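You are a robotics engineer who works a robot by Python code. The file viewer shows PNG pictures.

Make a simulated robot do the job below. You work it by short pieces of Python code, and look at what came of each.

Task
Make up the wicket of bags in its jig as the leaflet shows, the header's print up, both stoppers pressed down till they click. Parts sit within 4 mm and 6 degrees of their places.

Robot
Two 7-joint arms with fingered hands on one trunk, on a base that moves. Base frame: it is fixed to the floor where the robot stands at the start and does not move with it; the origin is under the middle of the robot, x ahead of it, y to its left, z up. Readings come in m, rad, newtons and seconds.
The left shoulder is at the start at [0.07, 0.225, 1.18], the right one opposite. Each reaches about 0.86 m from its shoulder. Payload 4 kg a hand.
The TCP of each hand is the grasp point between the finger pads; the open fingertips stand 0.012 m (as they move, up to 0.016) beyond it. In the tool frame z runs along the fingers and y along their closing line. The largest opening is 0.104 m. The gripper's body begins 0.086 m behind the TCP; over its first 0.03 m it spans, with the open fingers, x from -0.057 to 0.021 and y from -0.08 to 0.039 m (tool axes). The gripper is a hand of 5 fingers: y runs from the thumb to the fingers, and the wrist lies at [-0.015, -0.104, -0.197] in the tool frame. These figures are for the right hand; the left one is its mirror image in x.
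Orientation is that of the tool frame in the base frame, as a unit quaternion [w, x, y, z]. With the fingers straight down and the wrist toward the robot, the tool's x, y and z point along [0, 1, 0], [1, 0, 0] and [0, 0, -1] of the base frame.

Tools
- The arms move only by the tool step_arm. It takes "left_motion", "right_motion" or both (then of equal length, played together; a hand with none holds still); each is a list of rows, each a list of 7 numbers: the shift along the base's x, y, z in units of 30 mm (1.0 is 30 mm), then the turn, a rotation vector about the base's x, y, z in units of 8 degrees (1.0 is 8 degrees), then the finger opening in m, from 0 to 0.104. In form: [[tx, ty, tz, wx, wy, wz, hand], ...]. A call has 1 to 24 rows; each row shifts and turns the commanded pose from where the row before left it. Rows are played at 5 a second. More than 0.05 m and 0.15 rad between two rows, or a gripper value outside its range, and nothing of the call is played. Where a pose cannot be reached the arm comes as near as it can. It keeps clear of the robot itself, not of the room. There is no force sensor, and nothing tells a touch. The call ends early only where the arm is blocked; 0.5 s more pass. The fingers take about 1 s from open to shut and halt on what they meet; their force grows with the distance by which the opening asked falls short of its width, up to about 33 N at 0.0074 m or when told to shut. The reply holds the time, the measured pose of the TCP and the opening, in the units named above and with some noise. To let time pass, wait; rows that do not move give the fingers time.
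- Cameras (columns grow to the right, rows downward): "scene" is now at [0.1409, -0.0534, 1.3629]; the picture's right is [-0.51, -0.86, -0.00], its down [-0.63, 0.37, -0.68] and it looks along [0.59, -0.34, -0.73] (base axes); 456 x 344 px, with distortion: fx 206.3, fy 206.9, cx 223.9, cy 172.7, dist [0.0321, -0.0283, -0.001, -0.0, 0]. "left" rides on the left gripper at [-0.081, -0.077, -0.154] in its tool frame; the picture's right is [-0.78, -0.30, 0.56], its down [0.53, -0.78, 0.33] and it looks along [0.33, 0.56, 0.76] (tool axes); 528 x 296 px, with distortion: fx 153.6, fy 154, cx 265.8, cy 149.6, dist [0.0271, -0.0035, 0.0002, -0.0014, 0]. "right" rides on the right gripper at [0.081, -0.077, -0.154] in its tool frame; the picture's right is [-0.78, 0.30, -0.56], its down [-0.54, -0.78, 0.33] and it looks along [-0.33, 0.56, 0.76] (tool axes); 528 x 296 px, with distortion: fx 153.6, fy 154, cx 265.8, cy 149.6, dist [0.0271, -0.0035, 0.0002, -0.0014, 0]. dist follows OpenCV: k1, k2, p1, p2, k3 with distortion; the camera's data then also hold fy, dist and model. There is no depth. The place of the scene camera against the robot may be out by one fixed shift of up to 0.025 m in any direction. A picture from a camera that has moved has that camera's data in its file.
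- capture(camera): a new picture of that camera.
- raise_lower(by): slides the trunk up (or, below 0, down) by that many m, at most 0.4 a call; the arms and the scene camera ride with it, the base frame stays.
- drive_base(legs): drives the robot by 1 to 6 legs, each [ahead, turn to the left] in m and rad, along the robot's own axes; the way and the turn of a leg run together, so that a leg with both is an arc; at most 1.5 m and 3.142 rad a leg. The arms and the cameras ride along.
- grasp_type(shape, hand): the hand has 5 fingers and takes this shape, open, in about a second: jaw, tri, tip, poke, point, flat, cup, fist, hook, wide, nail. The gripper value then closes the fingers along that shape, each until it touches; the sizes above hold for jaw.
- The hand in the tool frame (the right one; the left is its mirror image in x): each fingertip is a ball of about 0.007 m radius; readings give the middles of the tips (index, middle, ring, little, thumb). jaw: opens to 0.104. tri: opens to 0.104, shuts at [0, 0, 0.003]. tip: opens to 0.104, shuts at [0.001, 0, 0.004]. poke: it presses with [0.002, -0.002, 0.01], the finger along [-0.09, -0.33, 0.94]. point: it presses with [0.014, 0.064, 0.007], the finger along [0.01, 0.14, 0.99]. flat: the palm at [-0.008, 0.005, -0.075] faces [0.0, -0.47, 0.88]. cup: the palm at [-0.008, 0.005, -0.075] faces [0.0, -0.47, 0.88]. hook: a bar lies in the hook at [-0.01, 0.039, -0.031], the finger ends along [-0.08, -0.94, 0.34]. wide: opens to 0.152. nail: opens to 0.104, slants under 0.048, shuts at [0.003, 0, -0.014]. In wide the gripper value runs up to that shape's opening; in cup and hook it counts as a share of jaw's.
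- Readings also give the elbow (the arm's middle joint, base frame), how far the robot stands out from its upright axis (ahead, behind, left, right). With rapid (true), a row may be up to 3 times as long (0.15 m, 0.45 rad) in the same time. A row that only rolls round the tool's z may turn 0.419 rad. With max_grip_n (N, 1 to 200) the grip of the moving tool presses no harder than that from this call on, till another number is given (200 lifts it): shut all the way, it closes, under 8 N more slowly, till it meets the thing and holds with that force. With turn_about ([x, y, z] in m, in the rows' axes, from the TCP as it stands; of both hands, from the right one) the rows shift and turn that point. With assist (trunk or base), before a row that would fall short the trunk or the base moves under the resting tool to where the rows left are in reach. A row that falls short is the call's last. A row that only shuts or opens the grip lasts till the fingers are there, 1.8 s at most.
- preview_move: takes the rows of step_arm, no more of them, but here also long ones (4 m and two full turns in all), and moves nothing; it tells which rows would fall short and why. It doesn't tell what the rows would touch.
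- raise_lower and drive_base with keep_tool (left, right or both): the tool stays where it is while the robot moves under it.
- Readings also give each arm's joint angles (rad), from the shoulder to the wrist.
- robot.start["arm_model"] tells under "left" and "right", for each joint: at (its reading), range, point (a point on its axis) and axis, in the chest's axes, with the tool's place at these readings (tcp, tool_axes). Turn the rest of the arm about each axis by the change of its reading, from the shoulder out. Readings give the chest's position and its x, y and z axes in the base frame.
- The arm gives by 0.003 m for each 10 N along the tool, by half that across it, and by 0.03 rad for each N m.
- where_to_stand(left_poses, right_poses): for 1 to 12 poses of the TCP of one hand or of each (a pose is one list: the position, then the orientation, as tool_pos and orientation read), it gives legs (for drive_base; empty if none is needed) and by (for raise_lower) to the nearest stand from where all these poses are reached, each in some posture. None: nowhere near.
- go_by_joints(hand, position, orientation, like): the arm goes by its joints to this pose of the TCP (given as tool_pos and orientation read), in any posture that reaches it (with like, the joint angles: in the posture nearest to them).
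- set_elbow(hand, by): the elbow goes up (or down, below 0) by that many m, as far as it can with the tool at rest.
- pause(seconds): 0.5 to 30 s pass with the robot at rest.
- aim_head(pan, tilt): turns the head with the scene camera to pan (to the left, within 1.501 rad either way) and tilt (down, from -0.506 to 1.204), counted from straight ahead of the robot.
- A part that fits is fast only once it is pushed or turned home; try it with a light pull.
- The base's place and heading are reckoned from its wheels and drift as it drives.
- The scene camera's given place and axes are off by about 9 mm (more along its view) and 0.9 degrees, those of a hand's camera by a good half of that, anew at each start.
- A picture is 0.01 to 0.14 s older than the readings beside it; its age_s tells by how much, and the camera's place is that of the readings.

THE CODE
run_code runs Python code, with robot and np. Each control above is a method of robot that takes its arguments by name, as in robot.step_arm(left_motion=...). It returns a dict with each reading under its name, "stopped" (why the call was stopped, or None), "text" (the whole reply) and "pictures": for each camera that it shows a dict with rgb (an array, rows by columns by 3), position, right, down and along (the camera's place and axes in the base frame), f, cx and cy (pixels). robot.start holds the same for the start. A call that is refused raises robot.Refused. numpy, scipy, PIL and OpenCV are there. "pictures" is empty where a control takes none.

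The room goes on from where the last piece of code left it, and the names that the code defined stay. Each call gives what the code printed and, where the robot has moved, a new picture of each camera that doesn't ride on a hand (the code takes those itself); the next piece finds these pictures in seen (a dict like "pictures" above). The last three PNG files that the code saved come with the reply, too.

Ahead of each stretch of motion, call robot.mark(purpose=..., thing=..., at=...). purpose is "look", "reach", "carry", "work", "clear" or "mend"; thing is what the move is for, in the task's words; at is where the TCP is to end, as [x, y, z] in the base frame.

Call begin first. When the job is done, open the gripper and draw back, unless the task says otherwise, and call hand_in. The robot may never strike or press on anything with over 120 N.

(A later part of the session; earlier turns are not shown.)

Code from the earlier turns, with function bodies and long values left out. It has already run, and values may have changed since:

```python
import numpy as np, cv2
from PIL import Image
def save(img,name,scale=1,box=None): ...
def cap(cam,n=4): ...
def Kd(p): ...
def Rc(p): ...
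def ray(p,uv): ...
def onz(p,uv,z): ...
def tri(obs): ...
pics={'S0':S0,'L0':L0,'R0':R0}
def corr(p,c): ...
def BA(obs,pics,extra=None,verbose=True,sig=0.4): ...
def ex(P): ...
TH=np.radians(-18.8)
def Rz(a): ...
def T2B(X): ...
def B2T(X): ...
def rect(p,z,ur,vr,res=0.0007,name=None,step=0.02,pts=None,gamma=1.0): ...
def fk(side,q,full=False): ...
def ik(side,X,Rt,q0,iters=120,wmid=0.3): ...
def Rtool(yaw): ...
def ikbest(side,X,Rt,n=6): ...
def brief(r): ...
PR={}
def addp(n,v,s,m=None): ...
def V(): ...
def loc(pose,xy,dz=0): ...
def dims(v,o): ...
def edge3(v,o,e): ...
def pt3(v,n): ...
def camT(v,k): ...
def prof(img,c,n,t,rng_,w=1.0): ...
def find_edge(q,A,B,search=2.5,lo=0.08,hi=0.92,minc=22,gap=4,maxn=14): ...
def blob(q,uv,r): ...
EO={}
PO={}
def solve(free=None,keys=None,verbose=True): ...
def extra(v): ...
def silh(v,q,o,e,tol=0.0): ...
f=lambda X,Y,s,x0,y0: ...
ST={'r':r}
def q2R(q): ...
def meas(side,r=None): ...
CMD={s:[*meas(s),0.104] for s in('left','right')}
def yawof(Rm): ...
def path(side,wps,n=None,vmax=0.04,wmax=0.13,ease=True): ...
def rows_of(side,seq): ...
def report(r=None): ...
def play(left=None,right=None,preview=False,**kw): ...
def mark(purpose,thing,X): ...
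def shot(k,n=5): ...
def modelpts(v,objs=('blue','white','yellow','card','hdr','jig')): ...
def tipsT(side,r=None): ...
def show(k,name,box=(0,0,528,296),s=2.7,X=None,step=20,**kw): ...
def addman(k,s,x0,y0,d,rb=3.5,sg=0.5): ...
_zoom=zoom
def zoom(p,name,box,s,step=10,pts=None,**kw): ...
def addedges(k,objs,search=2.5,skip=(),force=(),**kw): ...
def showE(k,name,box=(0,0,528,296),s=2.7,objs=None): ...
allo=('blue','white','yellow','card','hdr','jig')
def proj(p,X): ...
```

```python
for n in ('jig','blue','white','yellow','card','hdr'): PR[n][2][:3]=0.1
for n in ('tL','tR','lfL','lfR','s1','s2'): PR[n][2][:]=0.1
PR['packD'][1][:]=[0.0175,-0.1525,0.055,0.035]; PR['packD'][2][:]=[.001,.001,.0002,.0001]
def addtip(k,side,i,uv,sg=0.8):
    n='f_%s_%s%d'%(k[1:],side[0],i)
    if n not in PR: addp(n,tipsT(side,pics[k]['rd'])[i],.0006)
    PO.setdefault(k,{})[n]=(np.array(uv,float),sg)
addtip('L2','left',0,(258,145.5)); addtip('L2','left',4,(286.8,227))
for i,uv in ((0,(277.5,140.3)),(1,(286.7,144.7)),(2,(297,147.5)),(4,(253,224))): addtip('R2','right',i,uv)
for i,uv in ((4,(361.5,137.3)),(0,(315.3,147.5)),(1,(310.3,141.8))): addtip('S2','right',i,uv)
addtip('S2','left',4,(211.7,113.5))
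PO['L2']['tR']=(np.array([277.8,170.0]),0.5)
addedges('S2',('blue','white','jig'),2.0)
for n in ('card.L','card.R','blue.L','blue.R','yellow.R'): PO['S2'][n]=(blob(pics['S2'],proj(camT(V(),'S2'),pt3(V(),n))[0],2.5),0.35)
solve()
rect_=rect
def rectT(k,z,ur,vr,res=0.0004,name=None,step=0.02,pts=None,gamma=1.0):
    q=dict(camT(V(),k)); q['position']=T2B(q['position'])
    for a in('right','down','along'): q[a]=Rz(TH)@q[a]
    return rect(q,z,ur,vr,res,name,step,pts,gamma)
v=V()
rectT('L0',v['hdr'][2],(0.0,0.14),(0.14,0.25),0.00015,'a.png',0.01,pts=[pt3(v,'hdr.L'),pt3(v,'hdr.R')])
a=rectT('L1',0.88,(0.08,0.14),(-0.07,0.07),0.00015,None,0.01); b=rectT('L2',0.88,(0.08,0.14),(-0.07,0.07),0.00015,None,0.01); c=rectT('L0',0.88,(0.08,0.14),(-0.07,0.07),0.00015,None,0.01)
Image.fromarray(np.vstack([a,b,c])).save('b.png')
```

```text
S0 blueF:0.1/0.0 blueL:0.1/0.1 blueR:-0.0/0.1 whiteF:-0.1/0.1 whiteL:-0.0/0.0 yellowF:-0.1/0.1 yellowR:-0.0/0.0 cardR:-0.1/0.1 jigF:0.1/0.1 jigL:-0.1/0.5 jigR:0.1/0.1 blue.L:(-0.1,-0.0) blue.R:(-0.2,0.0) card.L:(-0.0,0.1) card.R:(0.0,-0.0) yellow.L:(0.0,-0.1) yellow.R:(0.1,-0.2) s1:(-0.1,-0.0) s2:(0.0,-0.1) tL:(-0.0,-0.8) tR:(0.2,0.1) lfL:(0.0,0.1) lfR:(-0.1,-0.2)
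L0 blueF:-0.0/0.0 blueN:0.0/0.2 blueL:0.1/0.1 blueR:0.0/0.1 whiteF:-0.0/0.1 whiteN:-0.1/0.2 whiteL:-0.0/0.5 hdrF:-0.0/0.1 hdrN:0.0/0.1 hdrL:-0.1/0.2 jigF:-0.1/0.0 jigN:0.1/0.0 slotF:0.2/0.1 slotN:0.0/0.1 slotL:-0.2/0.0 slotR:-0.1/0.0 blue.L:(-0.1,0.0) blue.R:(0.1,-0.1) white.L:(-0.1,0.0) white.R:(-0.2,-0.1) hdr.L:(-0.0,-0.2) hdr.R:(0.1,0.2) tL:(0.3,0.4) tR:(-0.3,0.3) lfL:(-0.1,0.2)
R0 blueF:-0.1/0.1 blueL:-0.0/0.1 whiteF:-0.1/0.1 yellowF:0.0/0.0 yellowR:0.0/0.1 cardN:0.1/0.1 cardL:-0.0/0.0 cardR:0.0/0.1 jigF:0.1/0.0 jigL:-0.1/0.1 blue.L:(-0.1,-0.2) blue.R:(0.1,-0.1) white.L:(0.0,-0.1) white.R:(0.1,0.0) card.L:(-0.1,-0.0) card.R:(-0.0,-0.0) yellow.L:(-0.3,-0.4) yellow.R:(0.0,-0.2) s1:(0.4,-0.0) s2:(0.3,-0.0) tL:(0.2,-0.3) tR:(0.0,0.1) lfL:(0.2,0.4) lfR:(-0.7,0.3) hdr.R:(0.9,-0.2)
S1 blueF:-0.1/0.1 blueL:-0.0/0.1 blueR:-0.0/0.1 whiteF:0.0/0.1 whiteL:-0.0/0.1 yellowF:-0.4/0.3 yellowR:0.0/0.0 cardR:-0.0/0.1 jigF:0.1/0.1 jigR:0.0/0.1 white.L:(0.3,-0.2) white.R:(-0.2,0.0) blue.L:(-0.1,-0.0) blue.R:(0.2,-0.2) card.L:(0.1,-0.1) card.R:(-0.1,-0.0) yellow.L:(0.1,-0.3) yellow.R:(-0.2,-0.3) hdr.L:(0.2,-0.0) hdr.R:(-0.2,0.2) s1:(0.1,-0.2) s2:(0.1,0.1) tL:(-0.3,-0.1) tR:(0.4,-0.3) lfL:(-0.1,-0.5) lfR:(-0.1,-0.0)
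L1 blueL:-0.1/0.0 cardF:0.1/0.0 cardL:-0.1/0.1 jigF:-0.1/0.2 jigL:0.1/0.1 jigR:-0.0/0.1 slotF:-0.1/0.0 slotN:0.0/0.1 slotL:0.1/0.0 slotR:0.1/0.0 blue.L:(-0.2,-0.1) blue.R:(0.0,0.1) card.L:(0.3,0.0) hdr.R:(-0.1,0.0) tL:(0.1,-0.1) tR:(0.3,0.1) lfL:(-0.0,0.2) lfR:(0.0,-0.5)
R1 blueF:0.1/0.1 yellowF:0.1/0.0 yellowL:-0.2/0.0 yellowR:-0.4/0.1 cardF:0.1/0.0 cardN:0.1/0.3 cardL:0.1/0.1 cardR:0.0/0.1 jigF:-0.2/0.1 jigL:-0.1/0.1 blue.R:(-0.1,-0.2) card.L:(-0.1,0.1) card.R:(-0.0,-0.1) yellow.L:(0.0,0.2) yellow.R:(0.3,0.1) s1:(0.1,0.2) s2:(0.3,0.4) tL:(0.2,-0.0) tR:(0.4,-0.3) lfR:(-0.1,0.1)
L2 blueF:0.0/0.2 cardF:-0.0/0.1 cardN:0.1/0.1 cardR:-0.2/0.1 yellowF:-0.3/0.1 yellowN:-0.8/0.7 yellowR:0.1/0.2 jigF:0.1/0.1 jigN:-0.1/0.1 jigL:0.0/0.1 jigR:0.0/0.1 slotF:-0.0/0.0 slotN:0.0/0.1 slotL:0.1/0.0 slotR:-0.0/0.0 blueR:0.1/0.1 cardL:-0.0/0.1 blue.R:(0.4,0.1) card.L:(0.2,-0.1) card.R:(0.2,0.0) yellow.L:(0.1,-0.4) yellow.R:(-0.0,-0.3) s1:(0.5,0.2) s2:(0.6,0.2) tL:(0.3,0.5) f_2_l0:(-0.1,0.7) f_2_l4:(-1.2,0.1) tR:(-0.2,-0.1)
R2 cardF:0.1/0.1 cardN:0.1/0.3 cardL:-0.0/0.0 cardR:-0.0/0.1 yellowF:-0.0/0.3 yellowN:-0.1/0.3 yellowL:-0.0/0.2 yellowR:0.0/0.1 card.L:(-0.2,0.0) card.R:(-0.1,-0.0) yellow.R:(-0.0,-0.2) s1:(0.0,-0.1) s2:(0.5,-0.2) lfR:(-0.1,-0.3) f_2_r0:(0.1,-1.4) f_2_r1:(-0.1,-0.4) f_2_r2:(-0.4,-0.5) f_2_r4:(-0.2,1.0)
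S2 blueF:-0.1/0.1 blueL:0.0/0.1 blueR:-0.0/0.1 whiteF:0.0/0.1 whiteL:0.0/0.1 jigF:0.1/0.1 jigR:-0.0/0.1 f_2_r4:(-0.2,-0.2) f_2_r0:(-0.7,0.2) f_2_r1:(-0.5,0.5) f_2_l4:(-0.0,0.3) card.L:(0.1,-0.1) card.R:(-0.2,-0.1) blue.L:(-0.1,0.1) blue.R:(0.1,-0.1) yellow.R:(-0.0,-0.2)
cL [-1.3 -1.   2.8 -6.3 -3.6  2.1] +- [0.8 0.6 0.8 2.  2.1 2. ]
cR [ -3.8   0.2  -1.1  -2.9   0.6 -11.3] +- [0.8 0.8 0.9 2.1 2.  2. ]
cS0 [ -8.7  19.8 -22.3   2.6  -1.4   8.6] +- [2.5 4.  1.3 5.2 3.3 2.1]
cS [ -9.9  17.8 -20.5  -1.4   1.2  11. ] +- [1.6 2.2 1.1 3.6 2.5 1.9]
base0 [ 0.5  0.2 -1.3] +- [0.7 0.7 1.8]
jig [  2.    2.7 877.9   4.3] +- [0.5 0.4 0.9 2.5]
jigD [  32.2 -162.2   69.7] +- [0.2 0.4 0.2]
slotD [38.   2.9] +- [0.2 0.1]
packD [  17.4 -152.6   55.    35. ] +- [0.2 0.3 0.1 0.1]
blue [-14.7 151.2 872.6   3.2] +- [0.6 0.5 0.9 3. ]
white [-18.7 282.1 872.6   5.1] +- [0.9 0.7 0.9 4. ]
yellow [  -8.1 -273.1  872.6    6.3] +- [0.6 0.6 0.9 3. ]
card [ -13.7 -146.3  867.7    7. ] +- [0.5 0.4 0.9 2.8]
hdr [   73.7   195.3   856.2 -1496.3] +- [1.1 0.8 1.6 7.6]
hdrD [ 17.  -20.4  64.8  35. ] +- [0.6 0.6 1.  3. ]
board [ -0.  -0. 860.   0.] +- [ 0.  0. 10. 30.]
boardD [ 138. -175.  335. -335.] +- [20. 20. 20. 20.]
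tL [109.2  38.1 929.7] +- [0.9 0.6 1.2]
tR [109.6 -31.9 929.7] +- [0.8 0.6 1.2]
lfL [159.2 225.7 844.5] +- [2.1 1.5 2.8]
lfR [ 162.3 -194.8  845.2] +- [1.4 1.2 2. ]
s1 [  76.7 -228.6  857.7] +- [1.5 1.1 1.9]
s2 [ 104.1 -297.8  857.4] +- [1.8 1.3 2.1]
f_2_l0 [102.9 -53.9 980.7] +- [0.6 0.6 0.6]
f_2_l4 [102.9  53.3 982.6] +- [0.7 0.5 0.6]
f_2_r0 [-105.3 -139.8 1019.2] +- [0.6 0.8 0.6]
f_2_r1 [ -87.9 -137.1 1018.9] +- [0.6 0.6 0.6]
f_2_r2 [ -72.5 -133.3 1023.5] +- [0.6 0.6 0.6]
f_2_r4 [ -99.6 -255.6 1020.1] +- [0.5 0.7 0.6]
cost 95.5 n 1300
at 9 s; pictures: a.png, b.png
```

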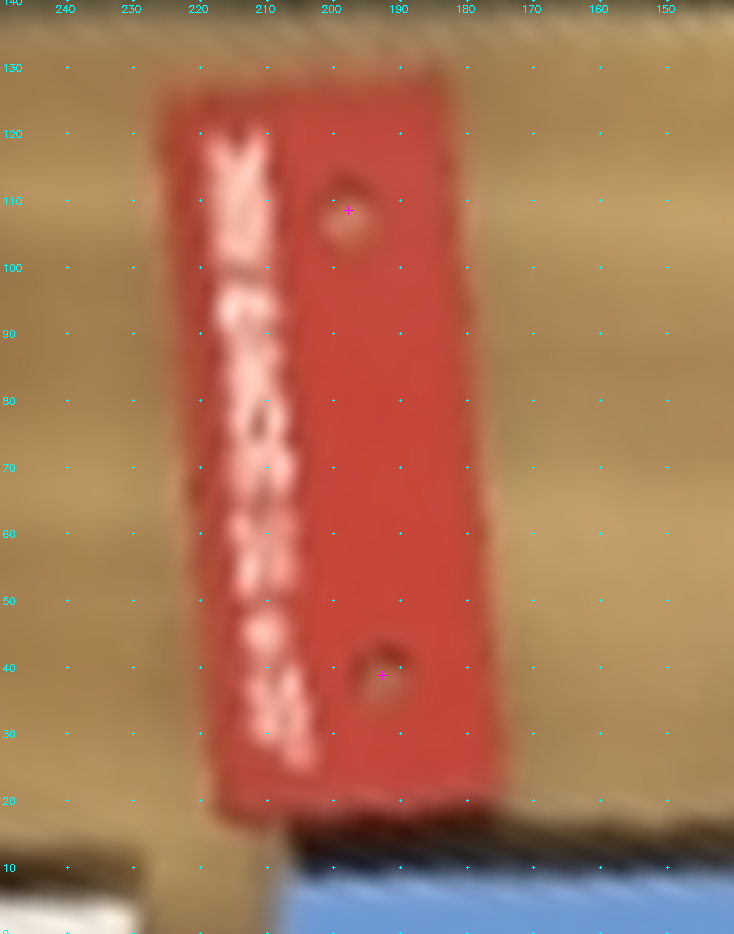

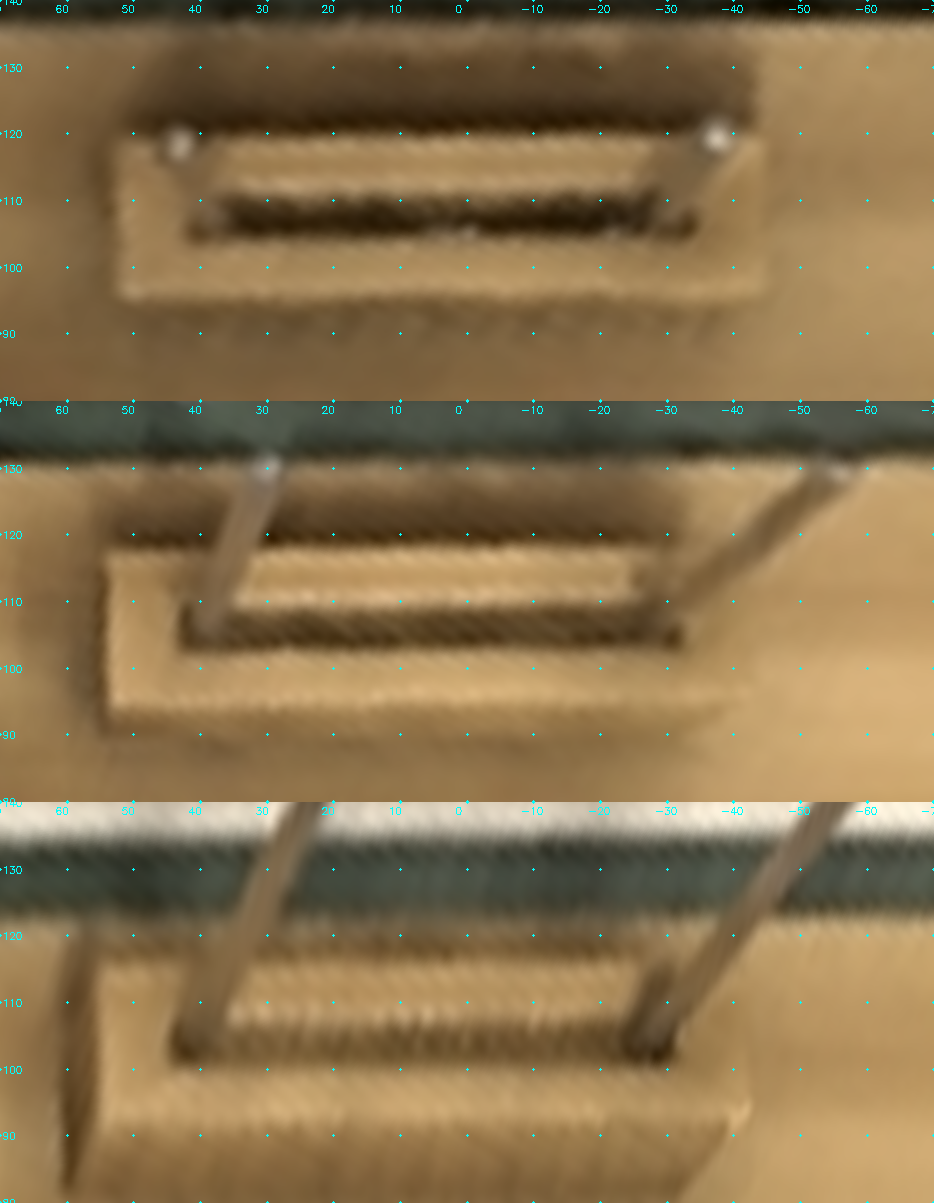

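```python
CAMT={}
for s,k in (('left','L1'),('right','R1')):
    pass
def toolfromcam(k):
    side={'L':'left','R':'right'}[k[0]]; p=pics[k]; p0=robot.start['pictures'][side]
    R0_=q2R(robot.start[side+'_orientation']); Rct=R0_.T@Rc(p0); tct=R0_.T@(p0['position']-np.array(robot.start[side+'_tool_pos']))
    Rt=Rc(p)@Rct.T; return B2T(p['position']-Rt@tct),Rz(TH).T@Rt
for k in ('L2','R2'): a,b=toolfromcam(k); print(k,np.round(a*1000,1),yawof(b))
mark('reach','wire wicket',(0.1098,0.0025,0.922))
r=play(path('left',[((0.1105,0.003,0.955),Rtool(-89.7),0.090),((0.1105,0.003,0.922),None,0.088)],vmax=0.02))
print(r['left_fingertips']); print(np.round(tipsT('left')*1000,1))
shot('L3'); shot('S3'); a,b=toolfromcam('L3'); print(np.round(a*1000,1),yawof(b))
show('L3','a.png',(220,120,380,260),8,step=10); show('S3','b.png',(195,90,265,150),14,step=10)
```

```text
L2 [103.2  -2.2 984.4] [-9.017e+01  4.000e-02 -4.000e-02]
R2 [-101.6 -201.  1019.9] [89.94  0.13  0.11]
t 10.1 stopped None chest z 1.1806
  left [108.7   3.  922.4] [-8.996e+01  2.300e-01 -4.000e-02] err [-1.8  0.   0.4] [ 0.23  0.04 -0.26] w 0.0876 q [1.237, -0.019, -1.087, 0.93, 1.447, -1.262, -0.782]
  right [-100.  -198.6 1020.6] [8.98e+01 2.00e-02 1.10e-01] err [0.  1.4 0.6] [-0.02  0.11 -0.2 ] w 0.1145 q [0.513, 1.276, -0.211, 1.969, 2.011, -1.62, -0.965]
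[[0.0001, 0.0507, 0.004], [0.0091, -0.0037, -0.0475], [0.0246, -0.0073, -0.0554], [0.0361, -0.0088, -0.0618], [-0.0003, -0.0525, 0.0031]]
[[108.8 -47.7 918.2]
 [117.8   6.5 969.9]
 [133.3  10.1 977.8]
 [144.8  11.6 984.2]
 [108.4  55.5 919.5]]
[107.5   3.  921.7] [-8.994e+01 -4.000e-02 -7.000e-02]
at 10 s; pictures: scene, a.png, b.png
```

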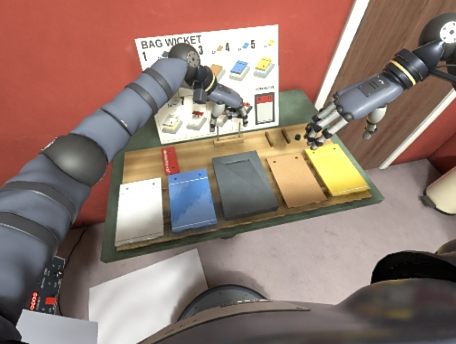

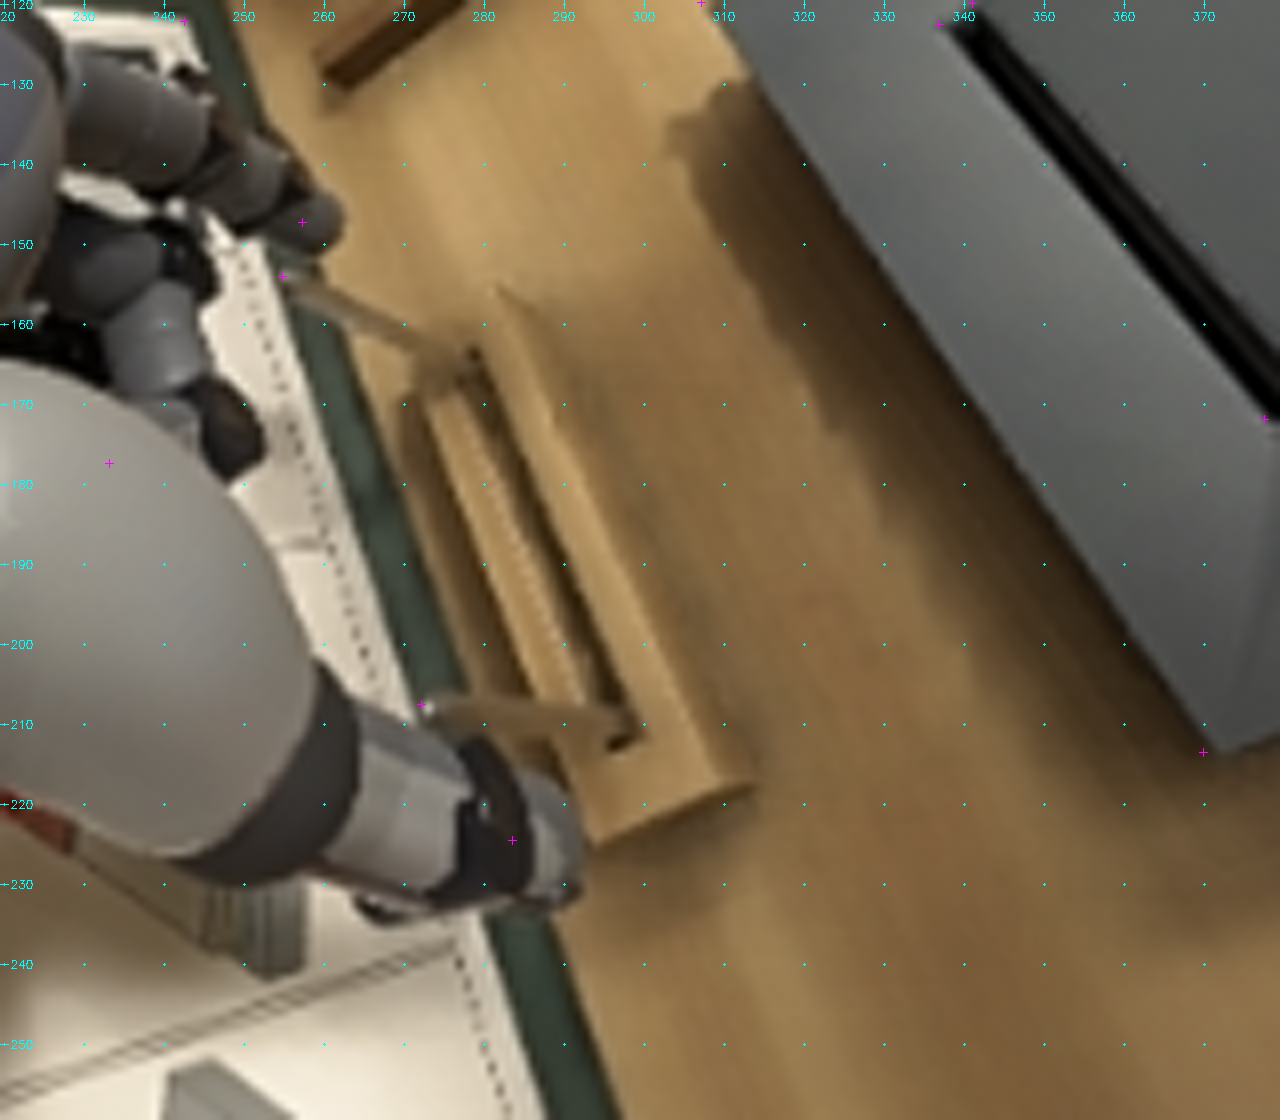

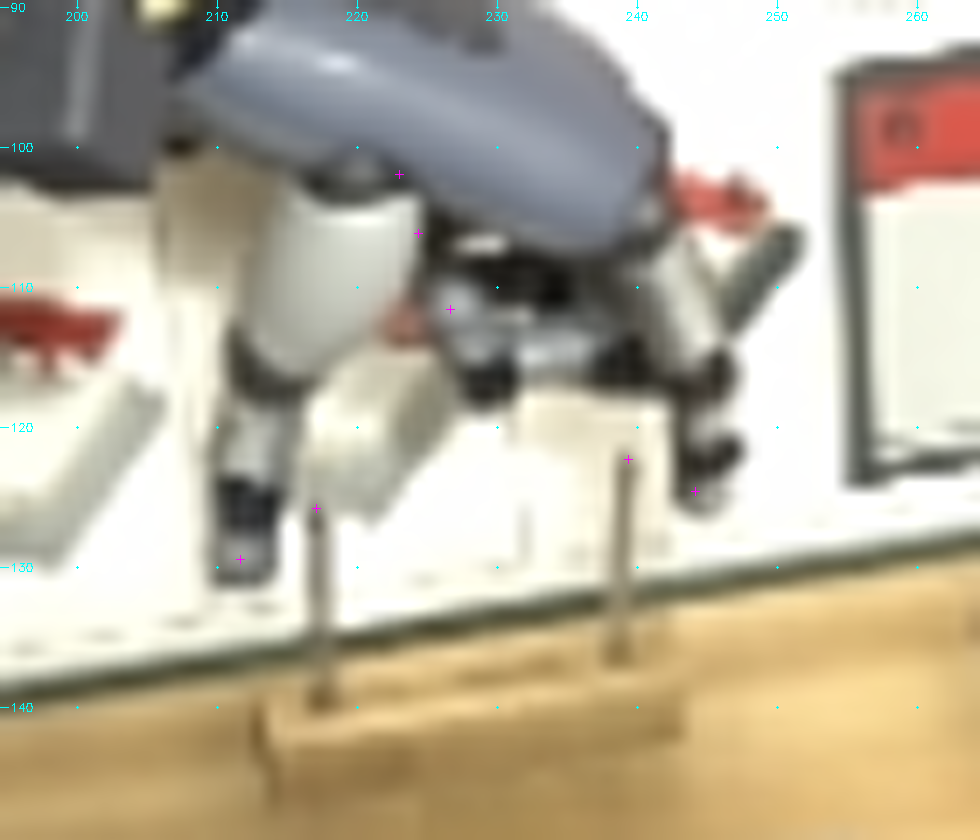

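```python
def camtool(side):
    p0=robot.start['pictures'][side]; R0_=q2R(robot.start[side+'_orientation'])
    return R0_.T@Rc(p0),R0_.T@(p0['position']-np.array(robot.start[side+'_tool_pos']))
for s in('left','right'): print(s,np.round(camtool(s)[1],4),np.round(camtool(s)[0].T,3).tolist())
for k in ('L1','R1','L2','R2','L3'):
    side={'L':'left','R':'right'}[k[0]]
    if 'rd' in pics[k]:
        rd=pics[k]['rd']; Rt=q2R(rd[side+'_orientation']); print(k,np.round(Rt.T@(pics[k]['position']-rd[side+'_tool_pos']),4),pics[k]['age_s'])
def toolvis(k):
    side={'L':'left','R':'right'}[k[0]]; v=V(); p=corr(pics[k],v['j'+k]); Rct,tct=camtool(side)
    Rt=Rc(p)@Rct.T; return B2T(p['position']-Rt@tct),Rz(TH).T@Rt
PR['jL3'][2][:]=[.002]*3+[.003]*3
addman('L3',8,220,120,{'tL':(428,707),'tR':(287,277)})
for it in range(2):
    addedges('L3',('jig','slot','card','blue'),4 if it==0 else 2,force=[('card','L'),('blue','R')])
    solve(free=['jL3'],keys=['L3'],verbose=it==1)
a,b=toolvis('L3'); print(np.round(a*1000,1),yawof(b),PR['jL3'][0].round(4))
showE('L3','a.png',(220,0,528,296),4)
print(ST['r']['text'])
```

```text
left [-0.0815 -0.0771 -0.155 ] [[-0.776, -0.298, 0.557], [0.535, -0.778, 0.33], [0.335, 0.553, 0.763]]
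right [ 0.0801 -0.0771 -0.1546] [[-0.776, 0.295, -0.558], [-0.535, -0.777, 0.333], [-0.335, 0.557, 0.76]]
L2 [-0.0814 -0.0763 -0.1546] 0.041
R2 [ 0.0821 -0.0794 -0.1539] 0.049
L3 [-0.0826 -0.0778 -0.1539] 0.046
cost 27.4 n 141
L3 jigF:0.3/0.2 jigN:0.1/0.0 jigL:0.2/0.1 jigR:0.0/0.1 slotF:-0.1/0.0 slotN:0.1/0.1 slotL:-0.1/0.0 slotR:0.1/0.0 cardF:-0.1/0.1 cardL:-0.0/0.1 cardR:-0.1/0.1 blueR:0.2/0.4 tL:(0.2,0.4) tR:(-0.0,0.4)
cost 9.6 n 139
[108.1   2.  921.8] [-9.009e+01  4.000e-02 -1.400e-01] [-0.0013 -0.0004  0.0007  0.0006  0.0025  0.0018]
clock: 10.1
left_tool_pos: [0.7185, -0.3369, 0.9224]
left_orientation: [-0.002, 0.987, -0.163, 0.0]
left_gripper_width: 0.0876
left_shape: tip
left_fingertips: [[0.0001, 0.0507, 0.004], [0.0091, -0.0037, -0.0475], [0.0246, -0.0073, -0.0554], [0.0361, -0.0088, -0.0618], [-0.0003, -0.0525, 0.0031]]
left_joint angles: [1.237, -0.019, -1.087, 0.93, 1.447, -1.262, -0.782]
left_elbow: [0.6277, 0.0337, 1.0796]
right_tool_pos: [0.456, -0.4605, 1.0206]
right_orientation: [-0.001, 0.165, 0.986, 0.0]
right_gripper_width: 0.1145
right_shape: wide
right_fingertips: [[0.0057, 0.0639, 0.0002], [-0.0109, 0.0641, 0.0004], [-0.0268, 0.0653, -0.0028], [-0.0412, 0.0553, -0.0187], [-0.0002, -0.0641, -0.0013]]
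right_joint angles: [0.513, 1.276, -0.211, 1.969, 2.011, -1.62, -0.965]
right_elbow: [0.1476, -0.5863, 1.1038]
left joints allow a turn about the tool's z of: [0.349, -2.269]
trunk travel left (down, up): [-0.675, 0.265]
robot x, y, heading: [0.1983, -0.0332, -0.334]
stands out: [0.66, 0.27, 0.308, 0.614]
chest position: [0.196, -0.0336, 1.1806]
chest axes: [[0.9452, -0.3264, -0.0001], [0.3264, 0.9452, 0.0002], [0.0, -0.0002, 1.0]]
head pan, tilt: [-0.201, 0.948]
at 10 s; pictures: a.png
```

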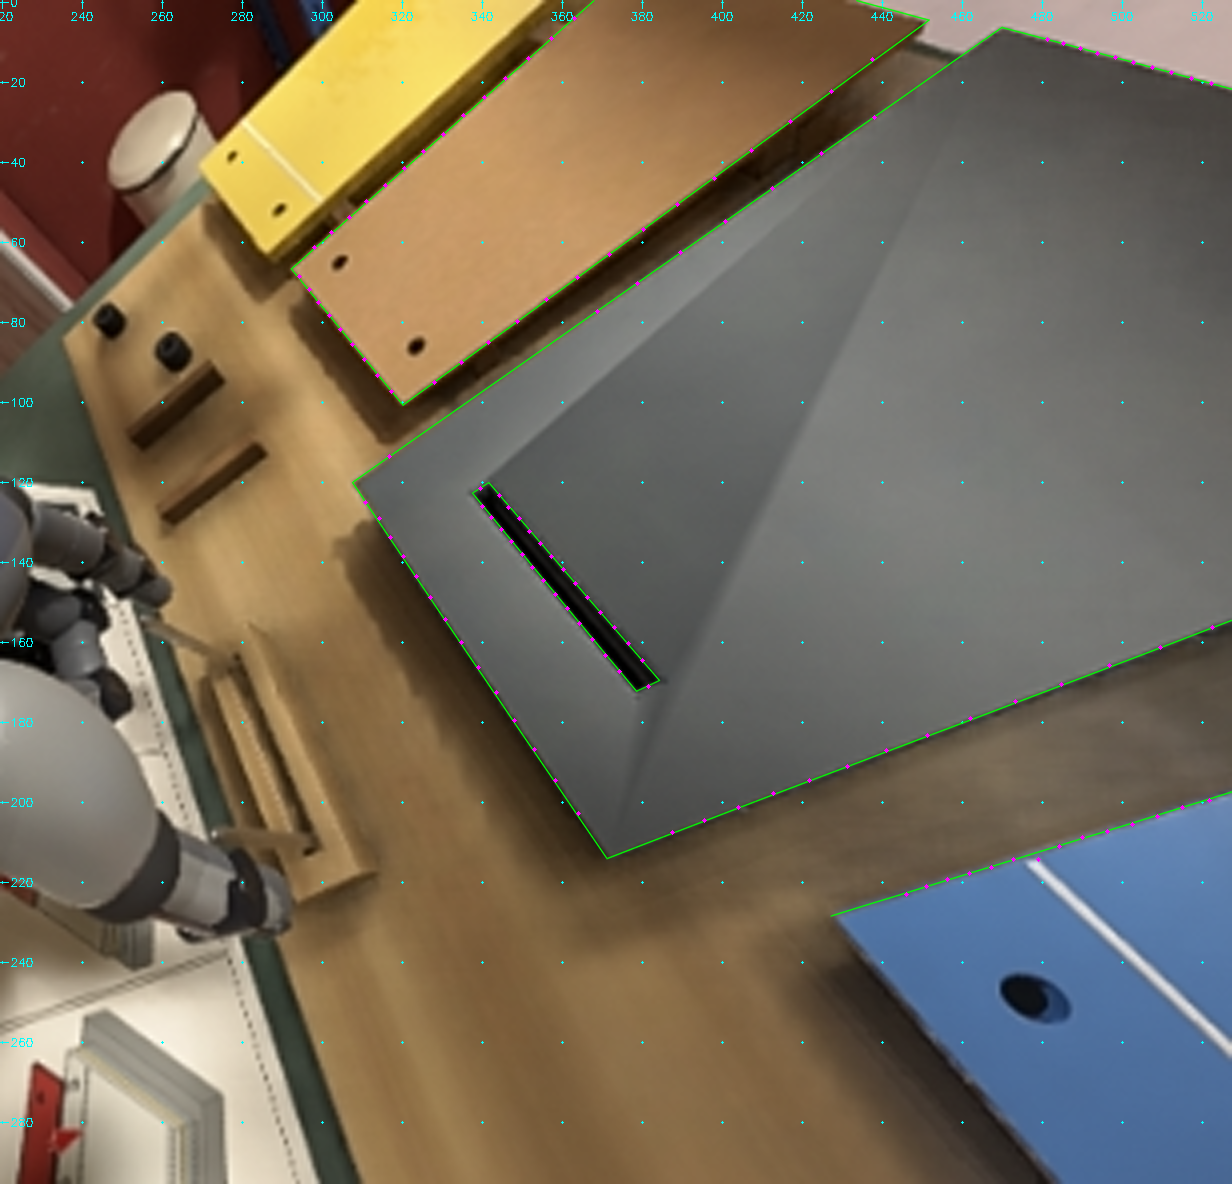

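```python
for side in('left','right'):
    for i in range(3):
        c=robot.capture(camera=side); p=c['pictures'][side]; rd=ST['r']; Rt=q2R(rd[side+'_orientation'])
        print(side,np.round(Rt.T@(p['position']-rd[side+'_tool_pos']),4),p['age_s'],c['taken'],c['text'][:100])
shot('L4'); print(np.abs(pics['L4']['rgb'].astype(float)-pics['L3']['rgb']).mean(), pics['L4']['position']-pics['L3']['position'])
shot('R3'); print(pics['R3']['position']-pics['R2']['position'])
d=np.abs(pics['R3']['rgb'].astype(float)-pics['R2']['rgb']).max(2)
save(np.clip(d*4,0,255).astype(np.uint8),'a.png',2)
```

```text
left [-0.0826 -0.0778 -0.1539] 0.046  taken
left [-0.0826 -0.0778 -0.1539] 0.046  taken
left [-0.0826 -0.0778 -0.1539] 0.046  taken
right [ 0.082  -0.0795 -0.154 ] 0.054  taken
right [ 0.082  -0.0795 -0.154 ] 0.054  taken
right [ 0.082  -0.0795 -0.154 ] 0.054  taken
2.7623959186459186 [0. 0. 0.]
[-4.e-04  1.e-04  0.e+00]
at 10 s; pictures: a.png
```

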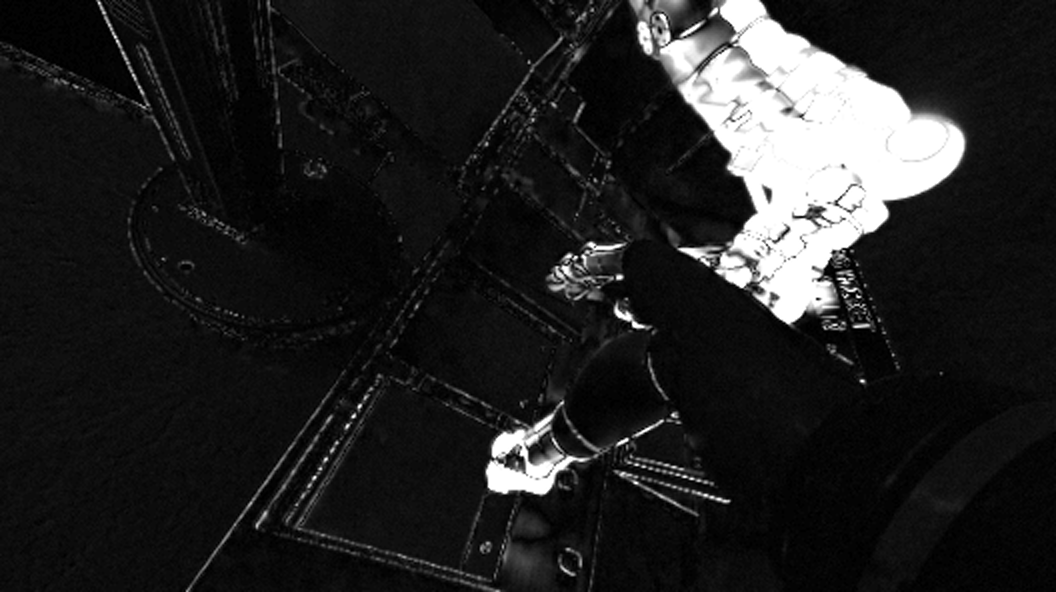

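```python
mark('reach','wire wicket',(0.1095,0.003,0.922))
p=CMD['left'][0]+[0.001,0,0]
r=play([(p,CMD['left'][1],0.078),(p,CMD['left'][1],0.0),(p,CMD['left'][1],0.0)],max_grip_n=9)
print(r['left_fingertips']); print(np.round(tipsT('left')*1000,1))
shot('L5'); shot('S5'); a,b=toolfromcam('L5'); print(np.round(a*1000,1),yawof(b))
show('L5','a.png',(220,120,380,260),8,step=10); show('S5','b.png',(195,90,265,150),14,step=10)
```

```text
t 11.6 stopped None chest z 1.1806
  left [111.7   3.8 921.7] [-8.996e+01  2.300e-01 -4.000e-02] err [ 0.2  0.8 -0.3] [ 0.23  0.04 -0.26] w 0.0738 q [1.241, -0.026, -1.086, 0.915, 1.449, -1.262, -0.791]
  right [ -99.8 -198.7 1020.5] [8.98e+01 2.00e-02 1.10e-01] err [0.2 1.3 0.5] [-0.02  0.11 -0.2 ] w 0.1145 q [0.513, 1.276, -0.211, 1.969, 2.011, -1.62, -0.965]
[[0.0001, 0.0396, 0.0038], [0.0087, -0.0044, -0.0562], [0.0249, -0.0058, -0.0643], [0.0362, -0.0071, -0.0684], [-0.0001, -0.0441, 0.003]]
[[111.8 -35.8 917.7]
 [120.4   8.  977.9]
 [136.6   9.4 986. ]
 [147.9  10.7 990.1]
 [111.6  47.9 918.9]]
[110.2   2.4 922. ] [-9.001e+01  9.000e-02 -5.000e-02]
at 12 s; pictures: scene, a.png, b.png
```

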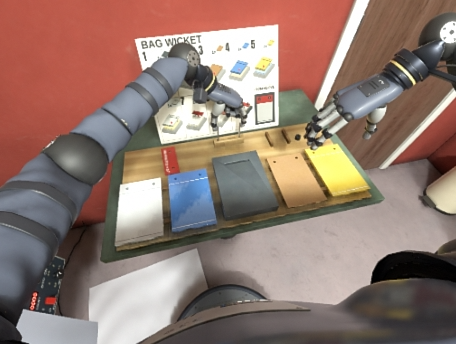

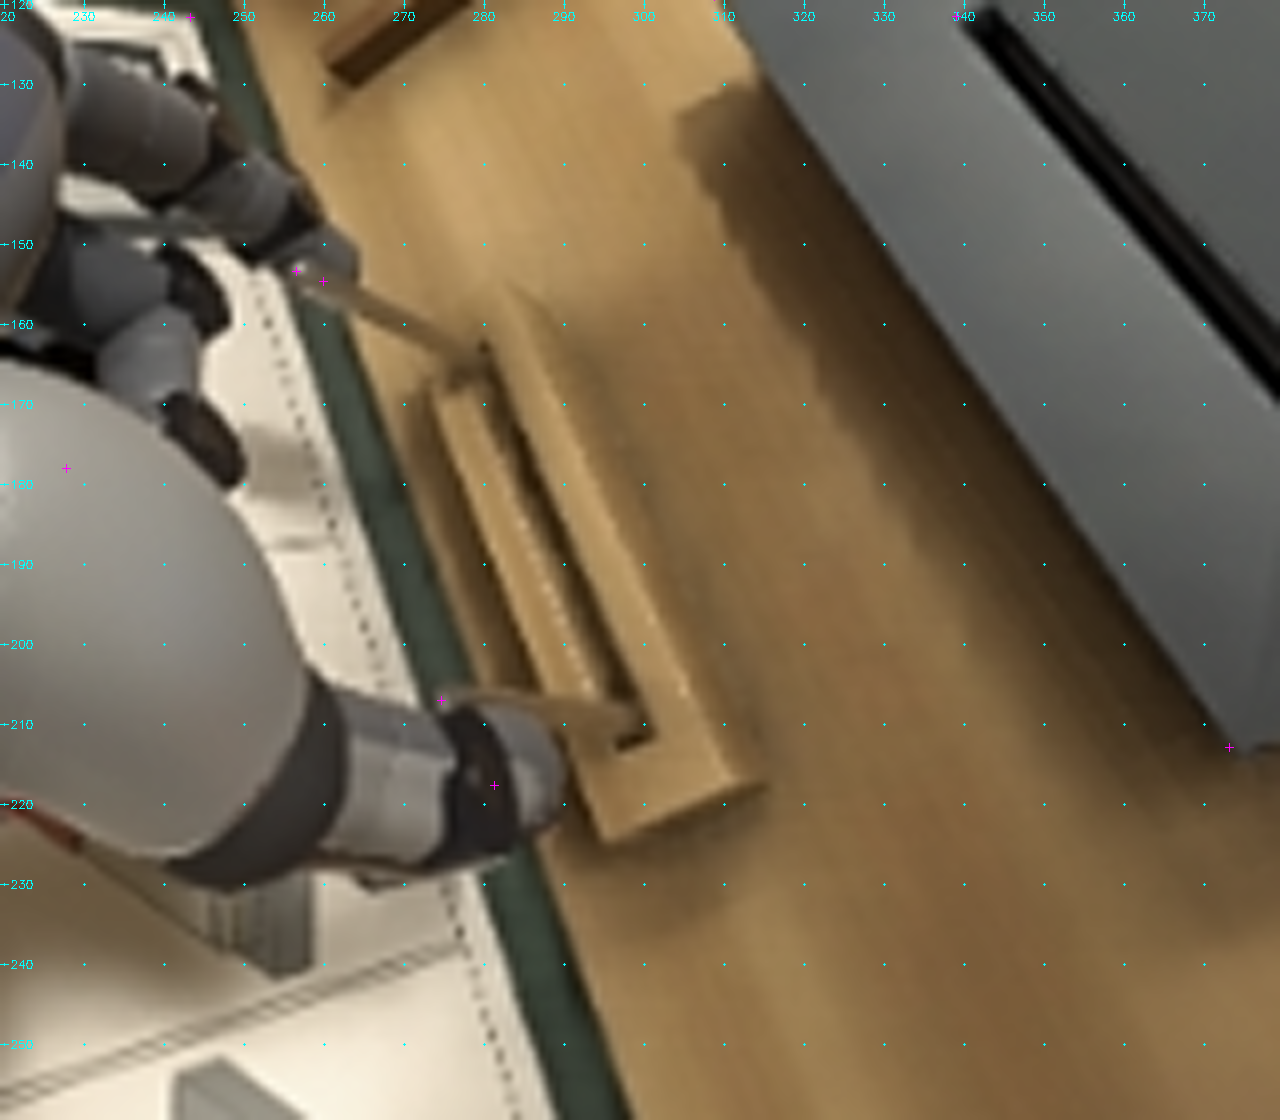

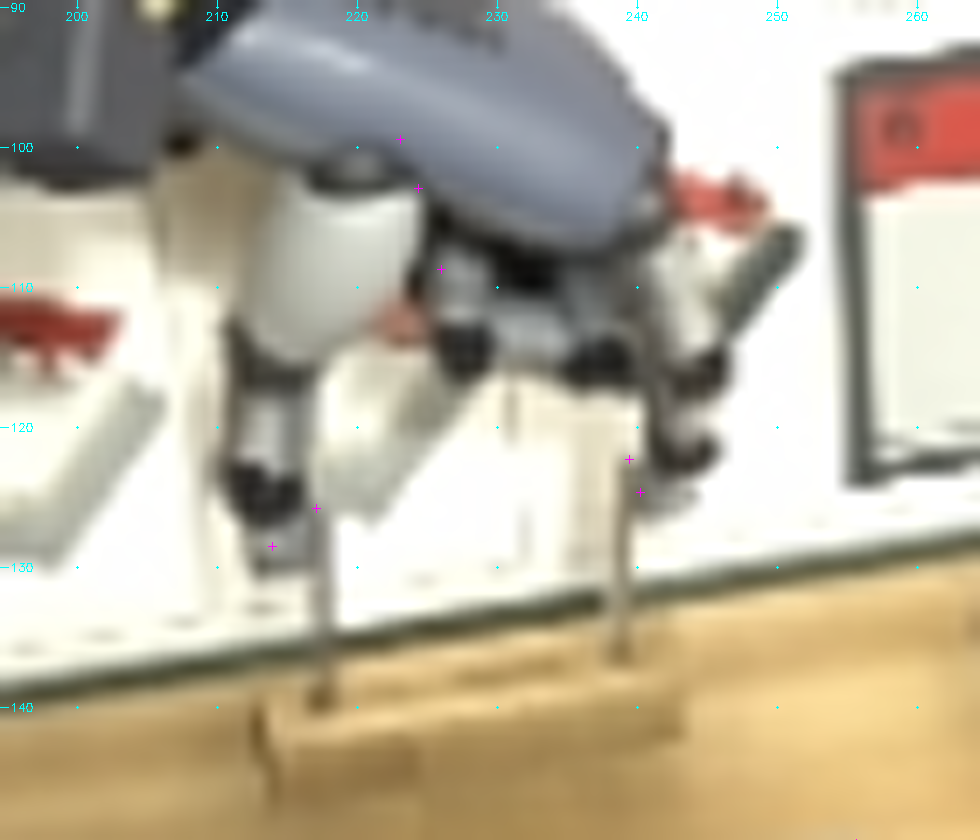

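```python
mark('carry','wire wicket',(0.0035,0.003,0.926))
p=CMD['left'][0].copy(); Rm=CMD['left'][1]
seq=[(p+[0,0,dz],Rm,0.0) for dz in (0.005,0.014,0.026,0.036)]
seq+=[(np.array([u,0.003,z]),Rm,0.0) for u,z in ((0.100,0.964),(0.075,0.966),(0.045,0.966),(0.018,0.964),(0.0035,0.961))]
r=play(seq)
print(r['left_fingertips'])
shot('L6'); shot('S6'); shot('R6'); a,b=toolfromcam('L6'); print(np.round(a*1000,1),yawof(b))
show('L6','a.png',(230,120,390,260),8,step=10); show('S6','b.png',(195,110,275,180),14,step=10); show('R6','c.png',(240,60,380,200),8,step=10)
```

```text
t 13.8 stopped None chest z 1.1796
  left [  1.6   3.5 961.2] [-8.984e+01  2.400e-01  8.000e-02] err [-1.9  0.5  0.2] [ 0.24 -0.07 -0.14] w 0.0737 q [1.19, 0.152, -1.129, 1.517, 1.368, -1.297, -0.349]
  right [ -99.8 -198.5 1020.6] [8.98e+01 2.00e-02 1.10e-01] err [0.2 1.5 0.6] [-0.02  0.11 -0.2 ] w 0.1145 q [0.515, 1.274, -0.211, 1.969, 2.011, -1.621, -0.963]
[[0.0001, 0.0396, 0.0038], [0.0082, -0.003, -0.0588], [0.0251, -0.0054, -0.0652], [0.0373, -0.0055, -0.07], [-0.0001, -0.0441, 0.003]]
[  2.2   2.1 959.8] [-8.988e+01  9.000e-02  2.000e-02]
at 14 s; pictures: scene, a.png, b.png, c.png
```

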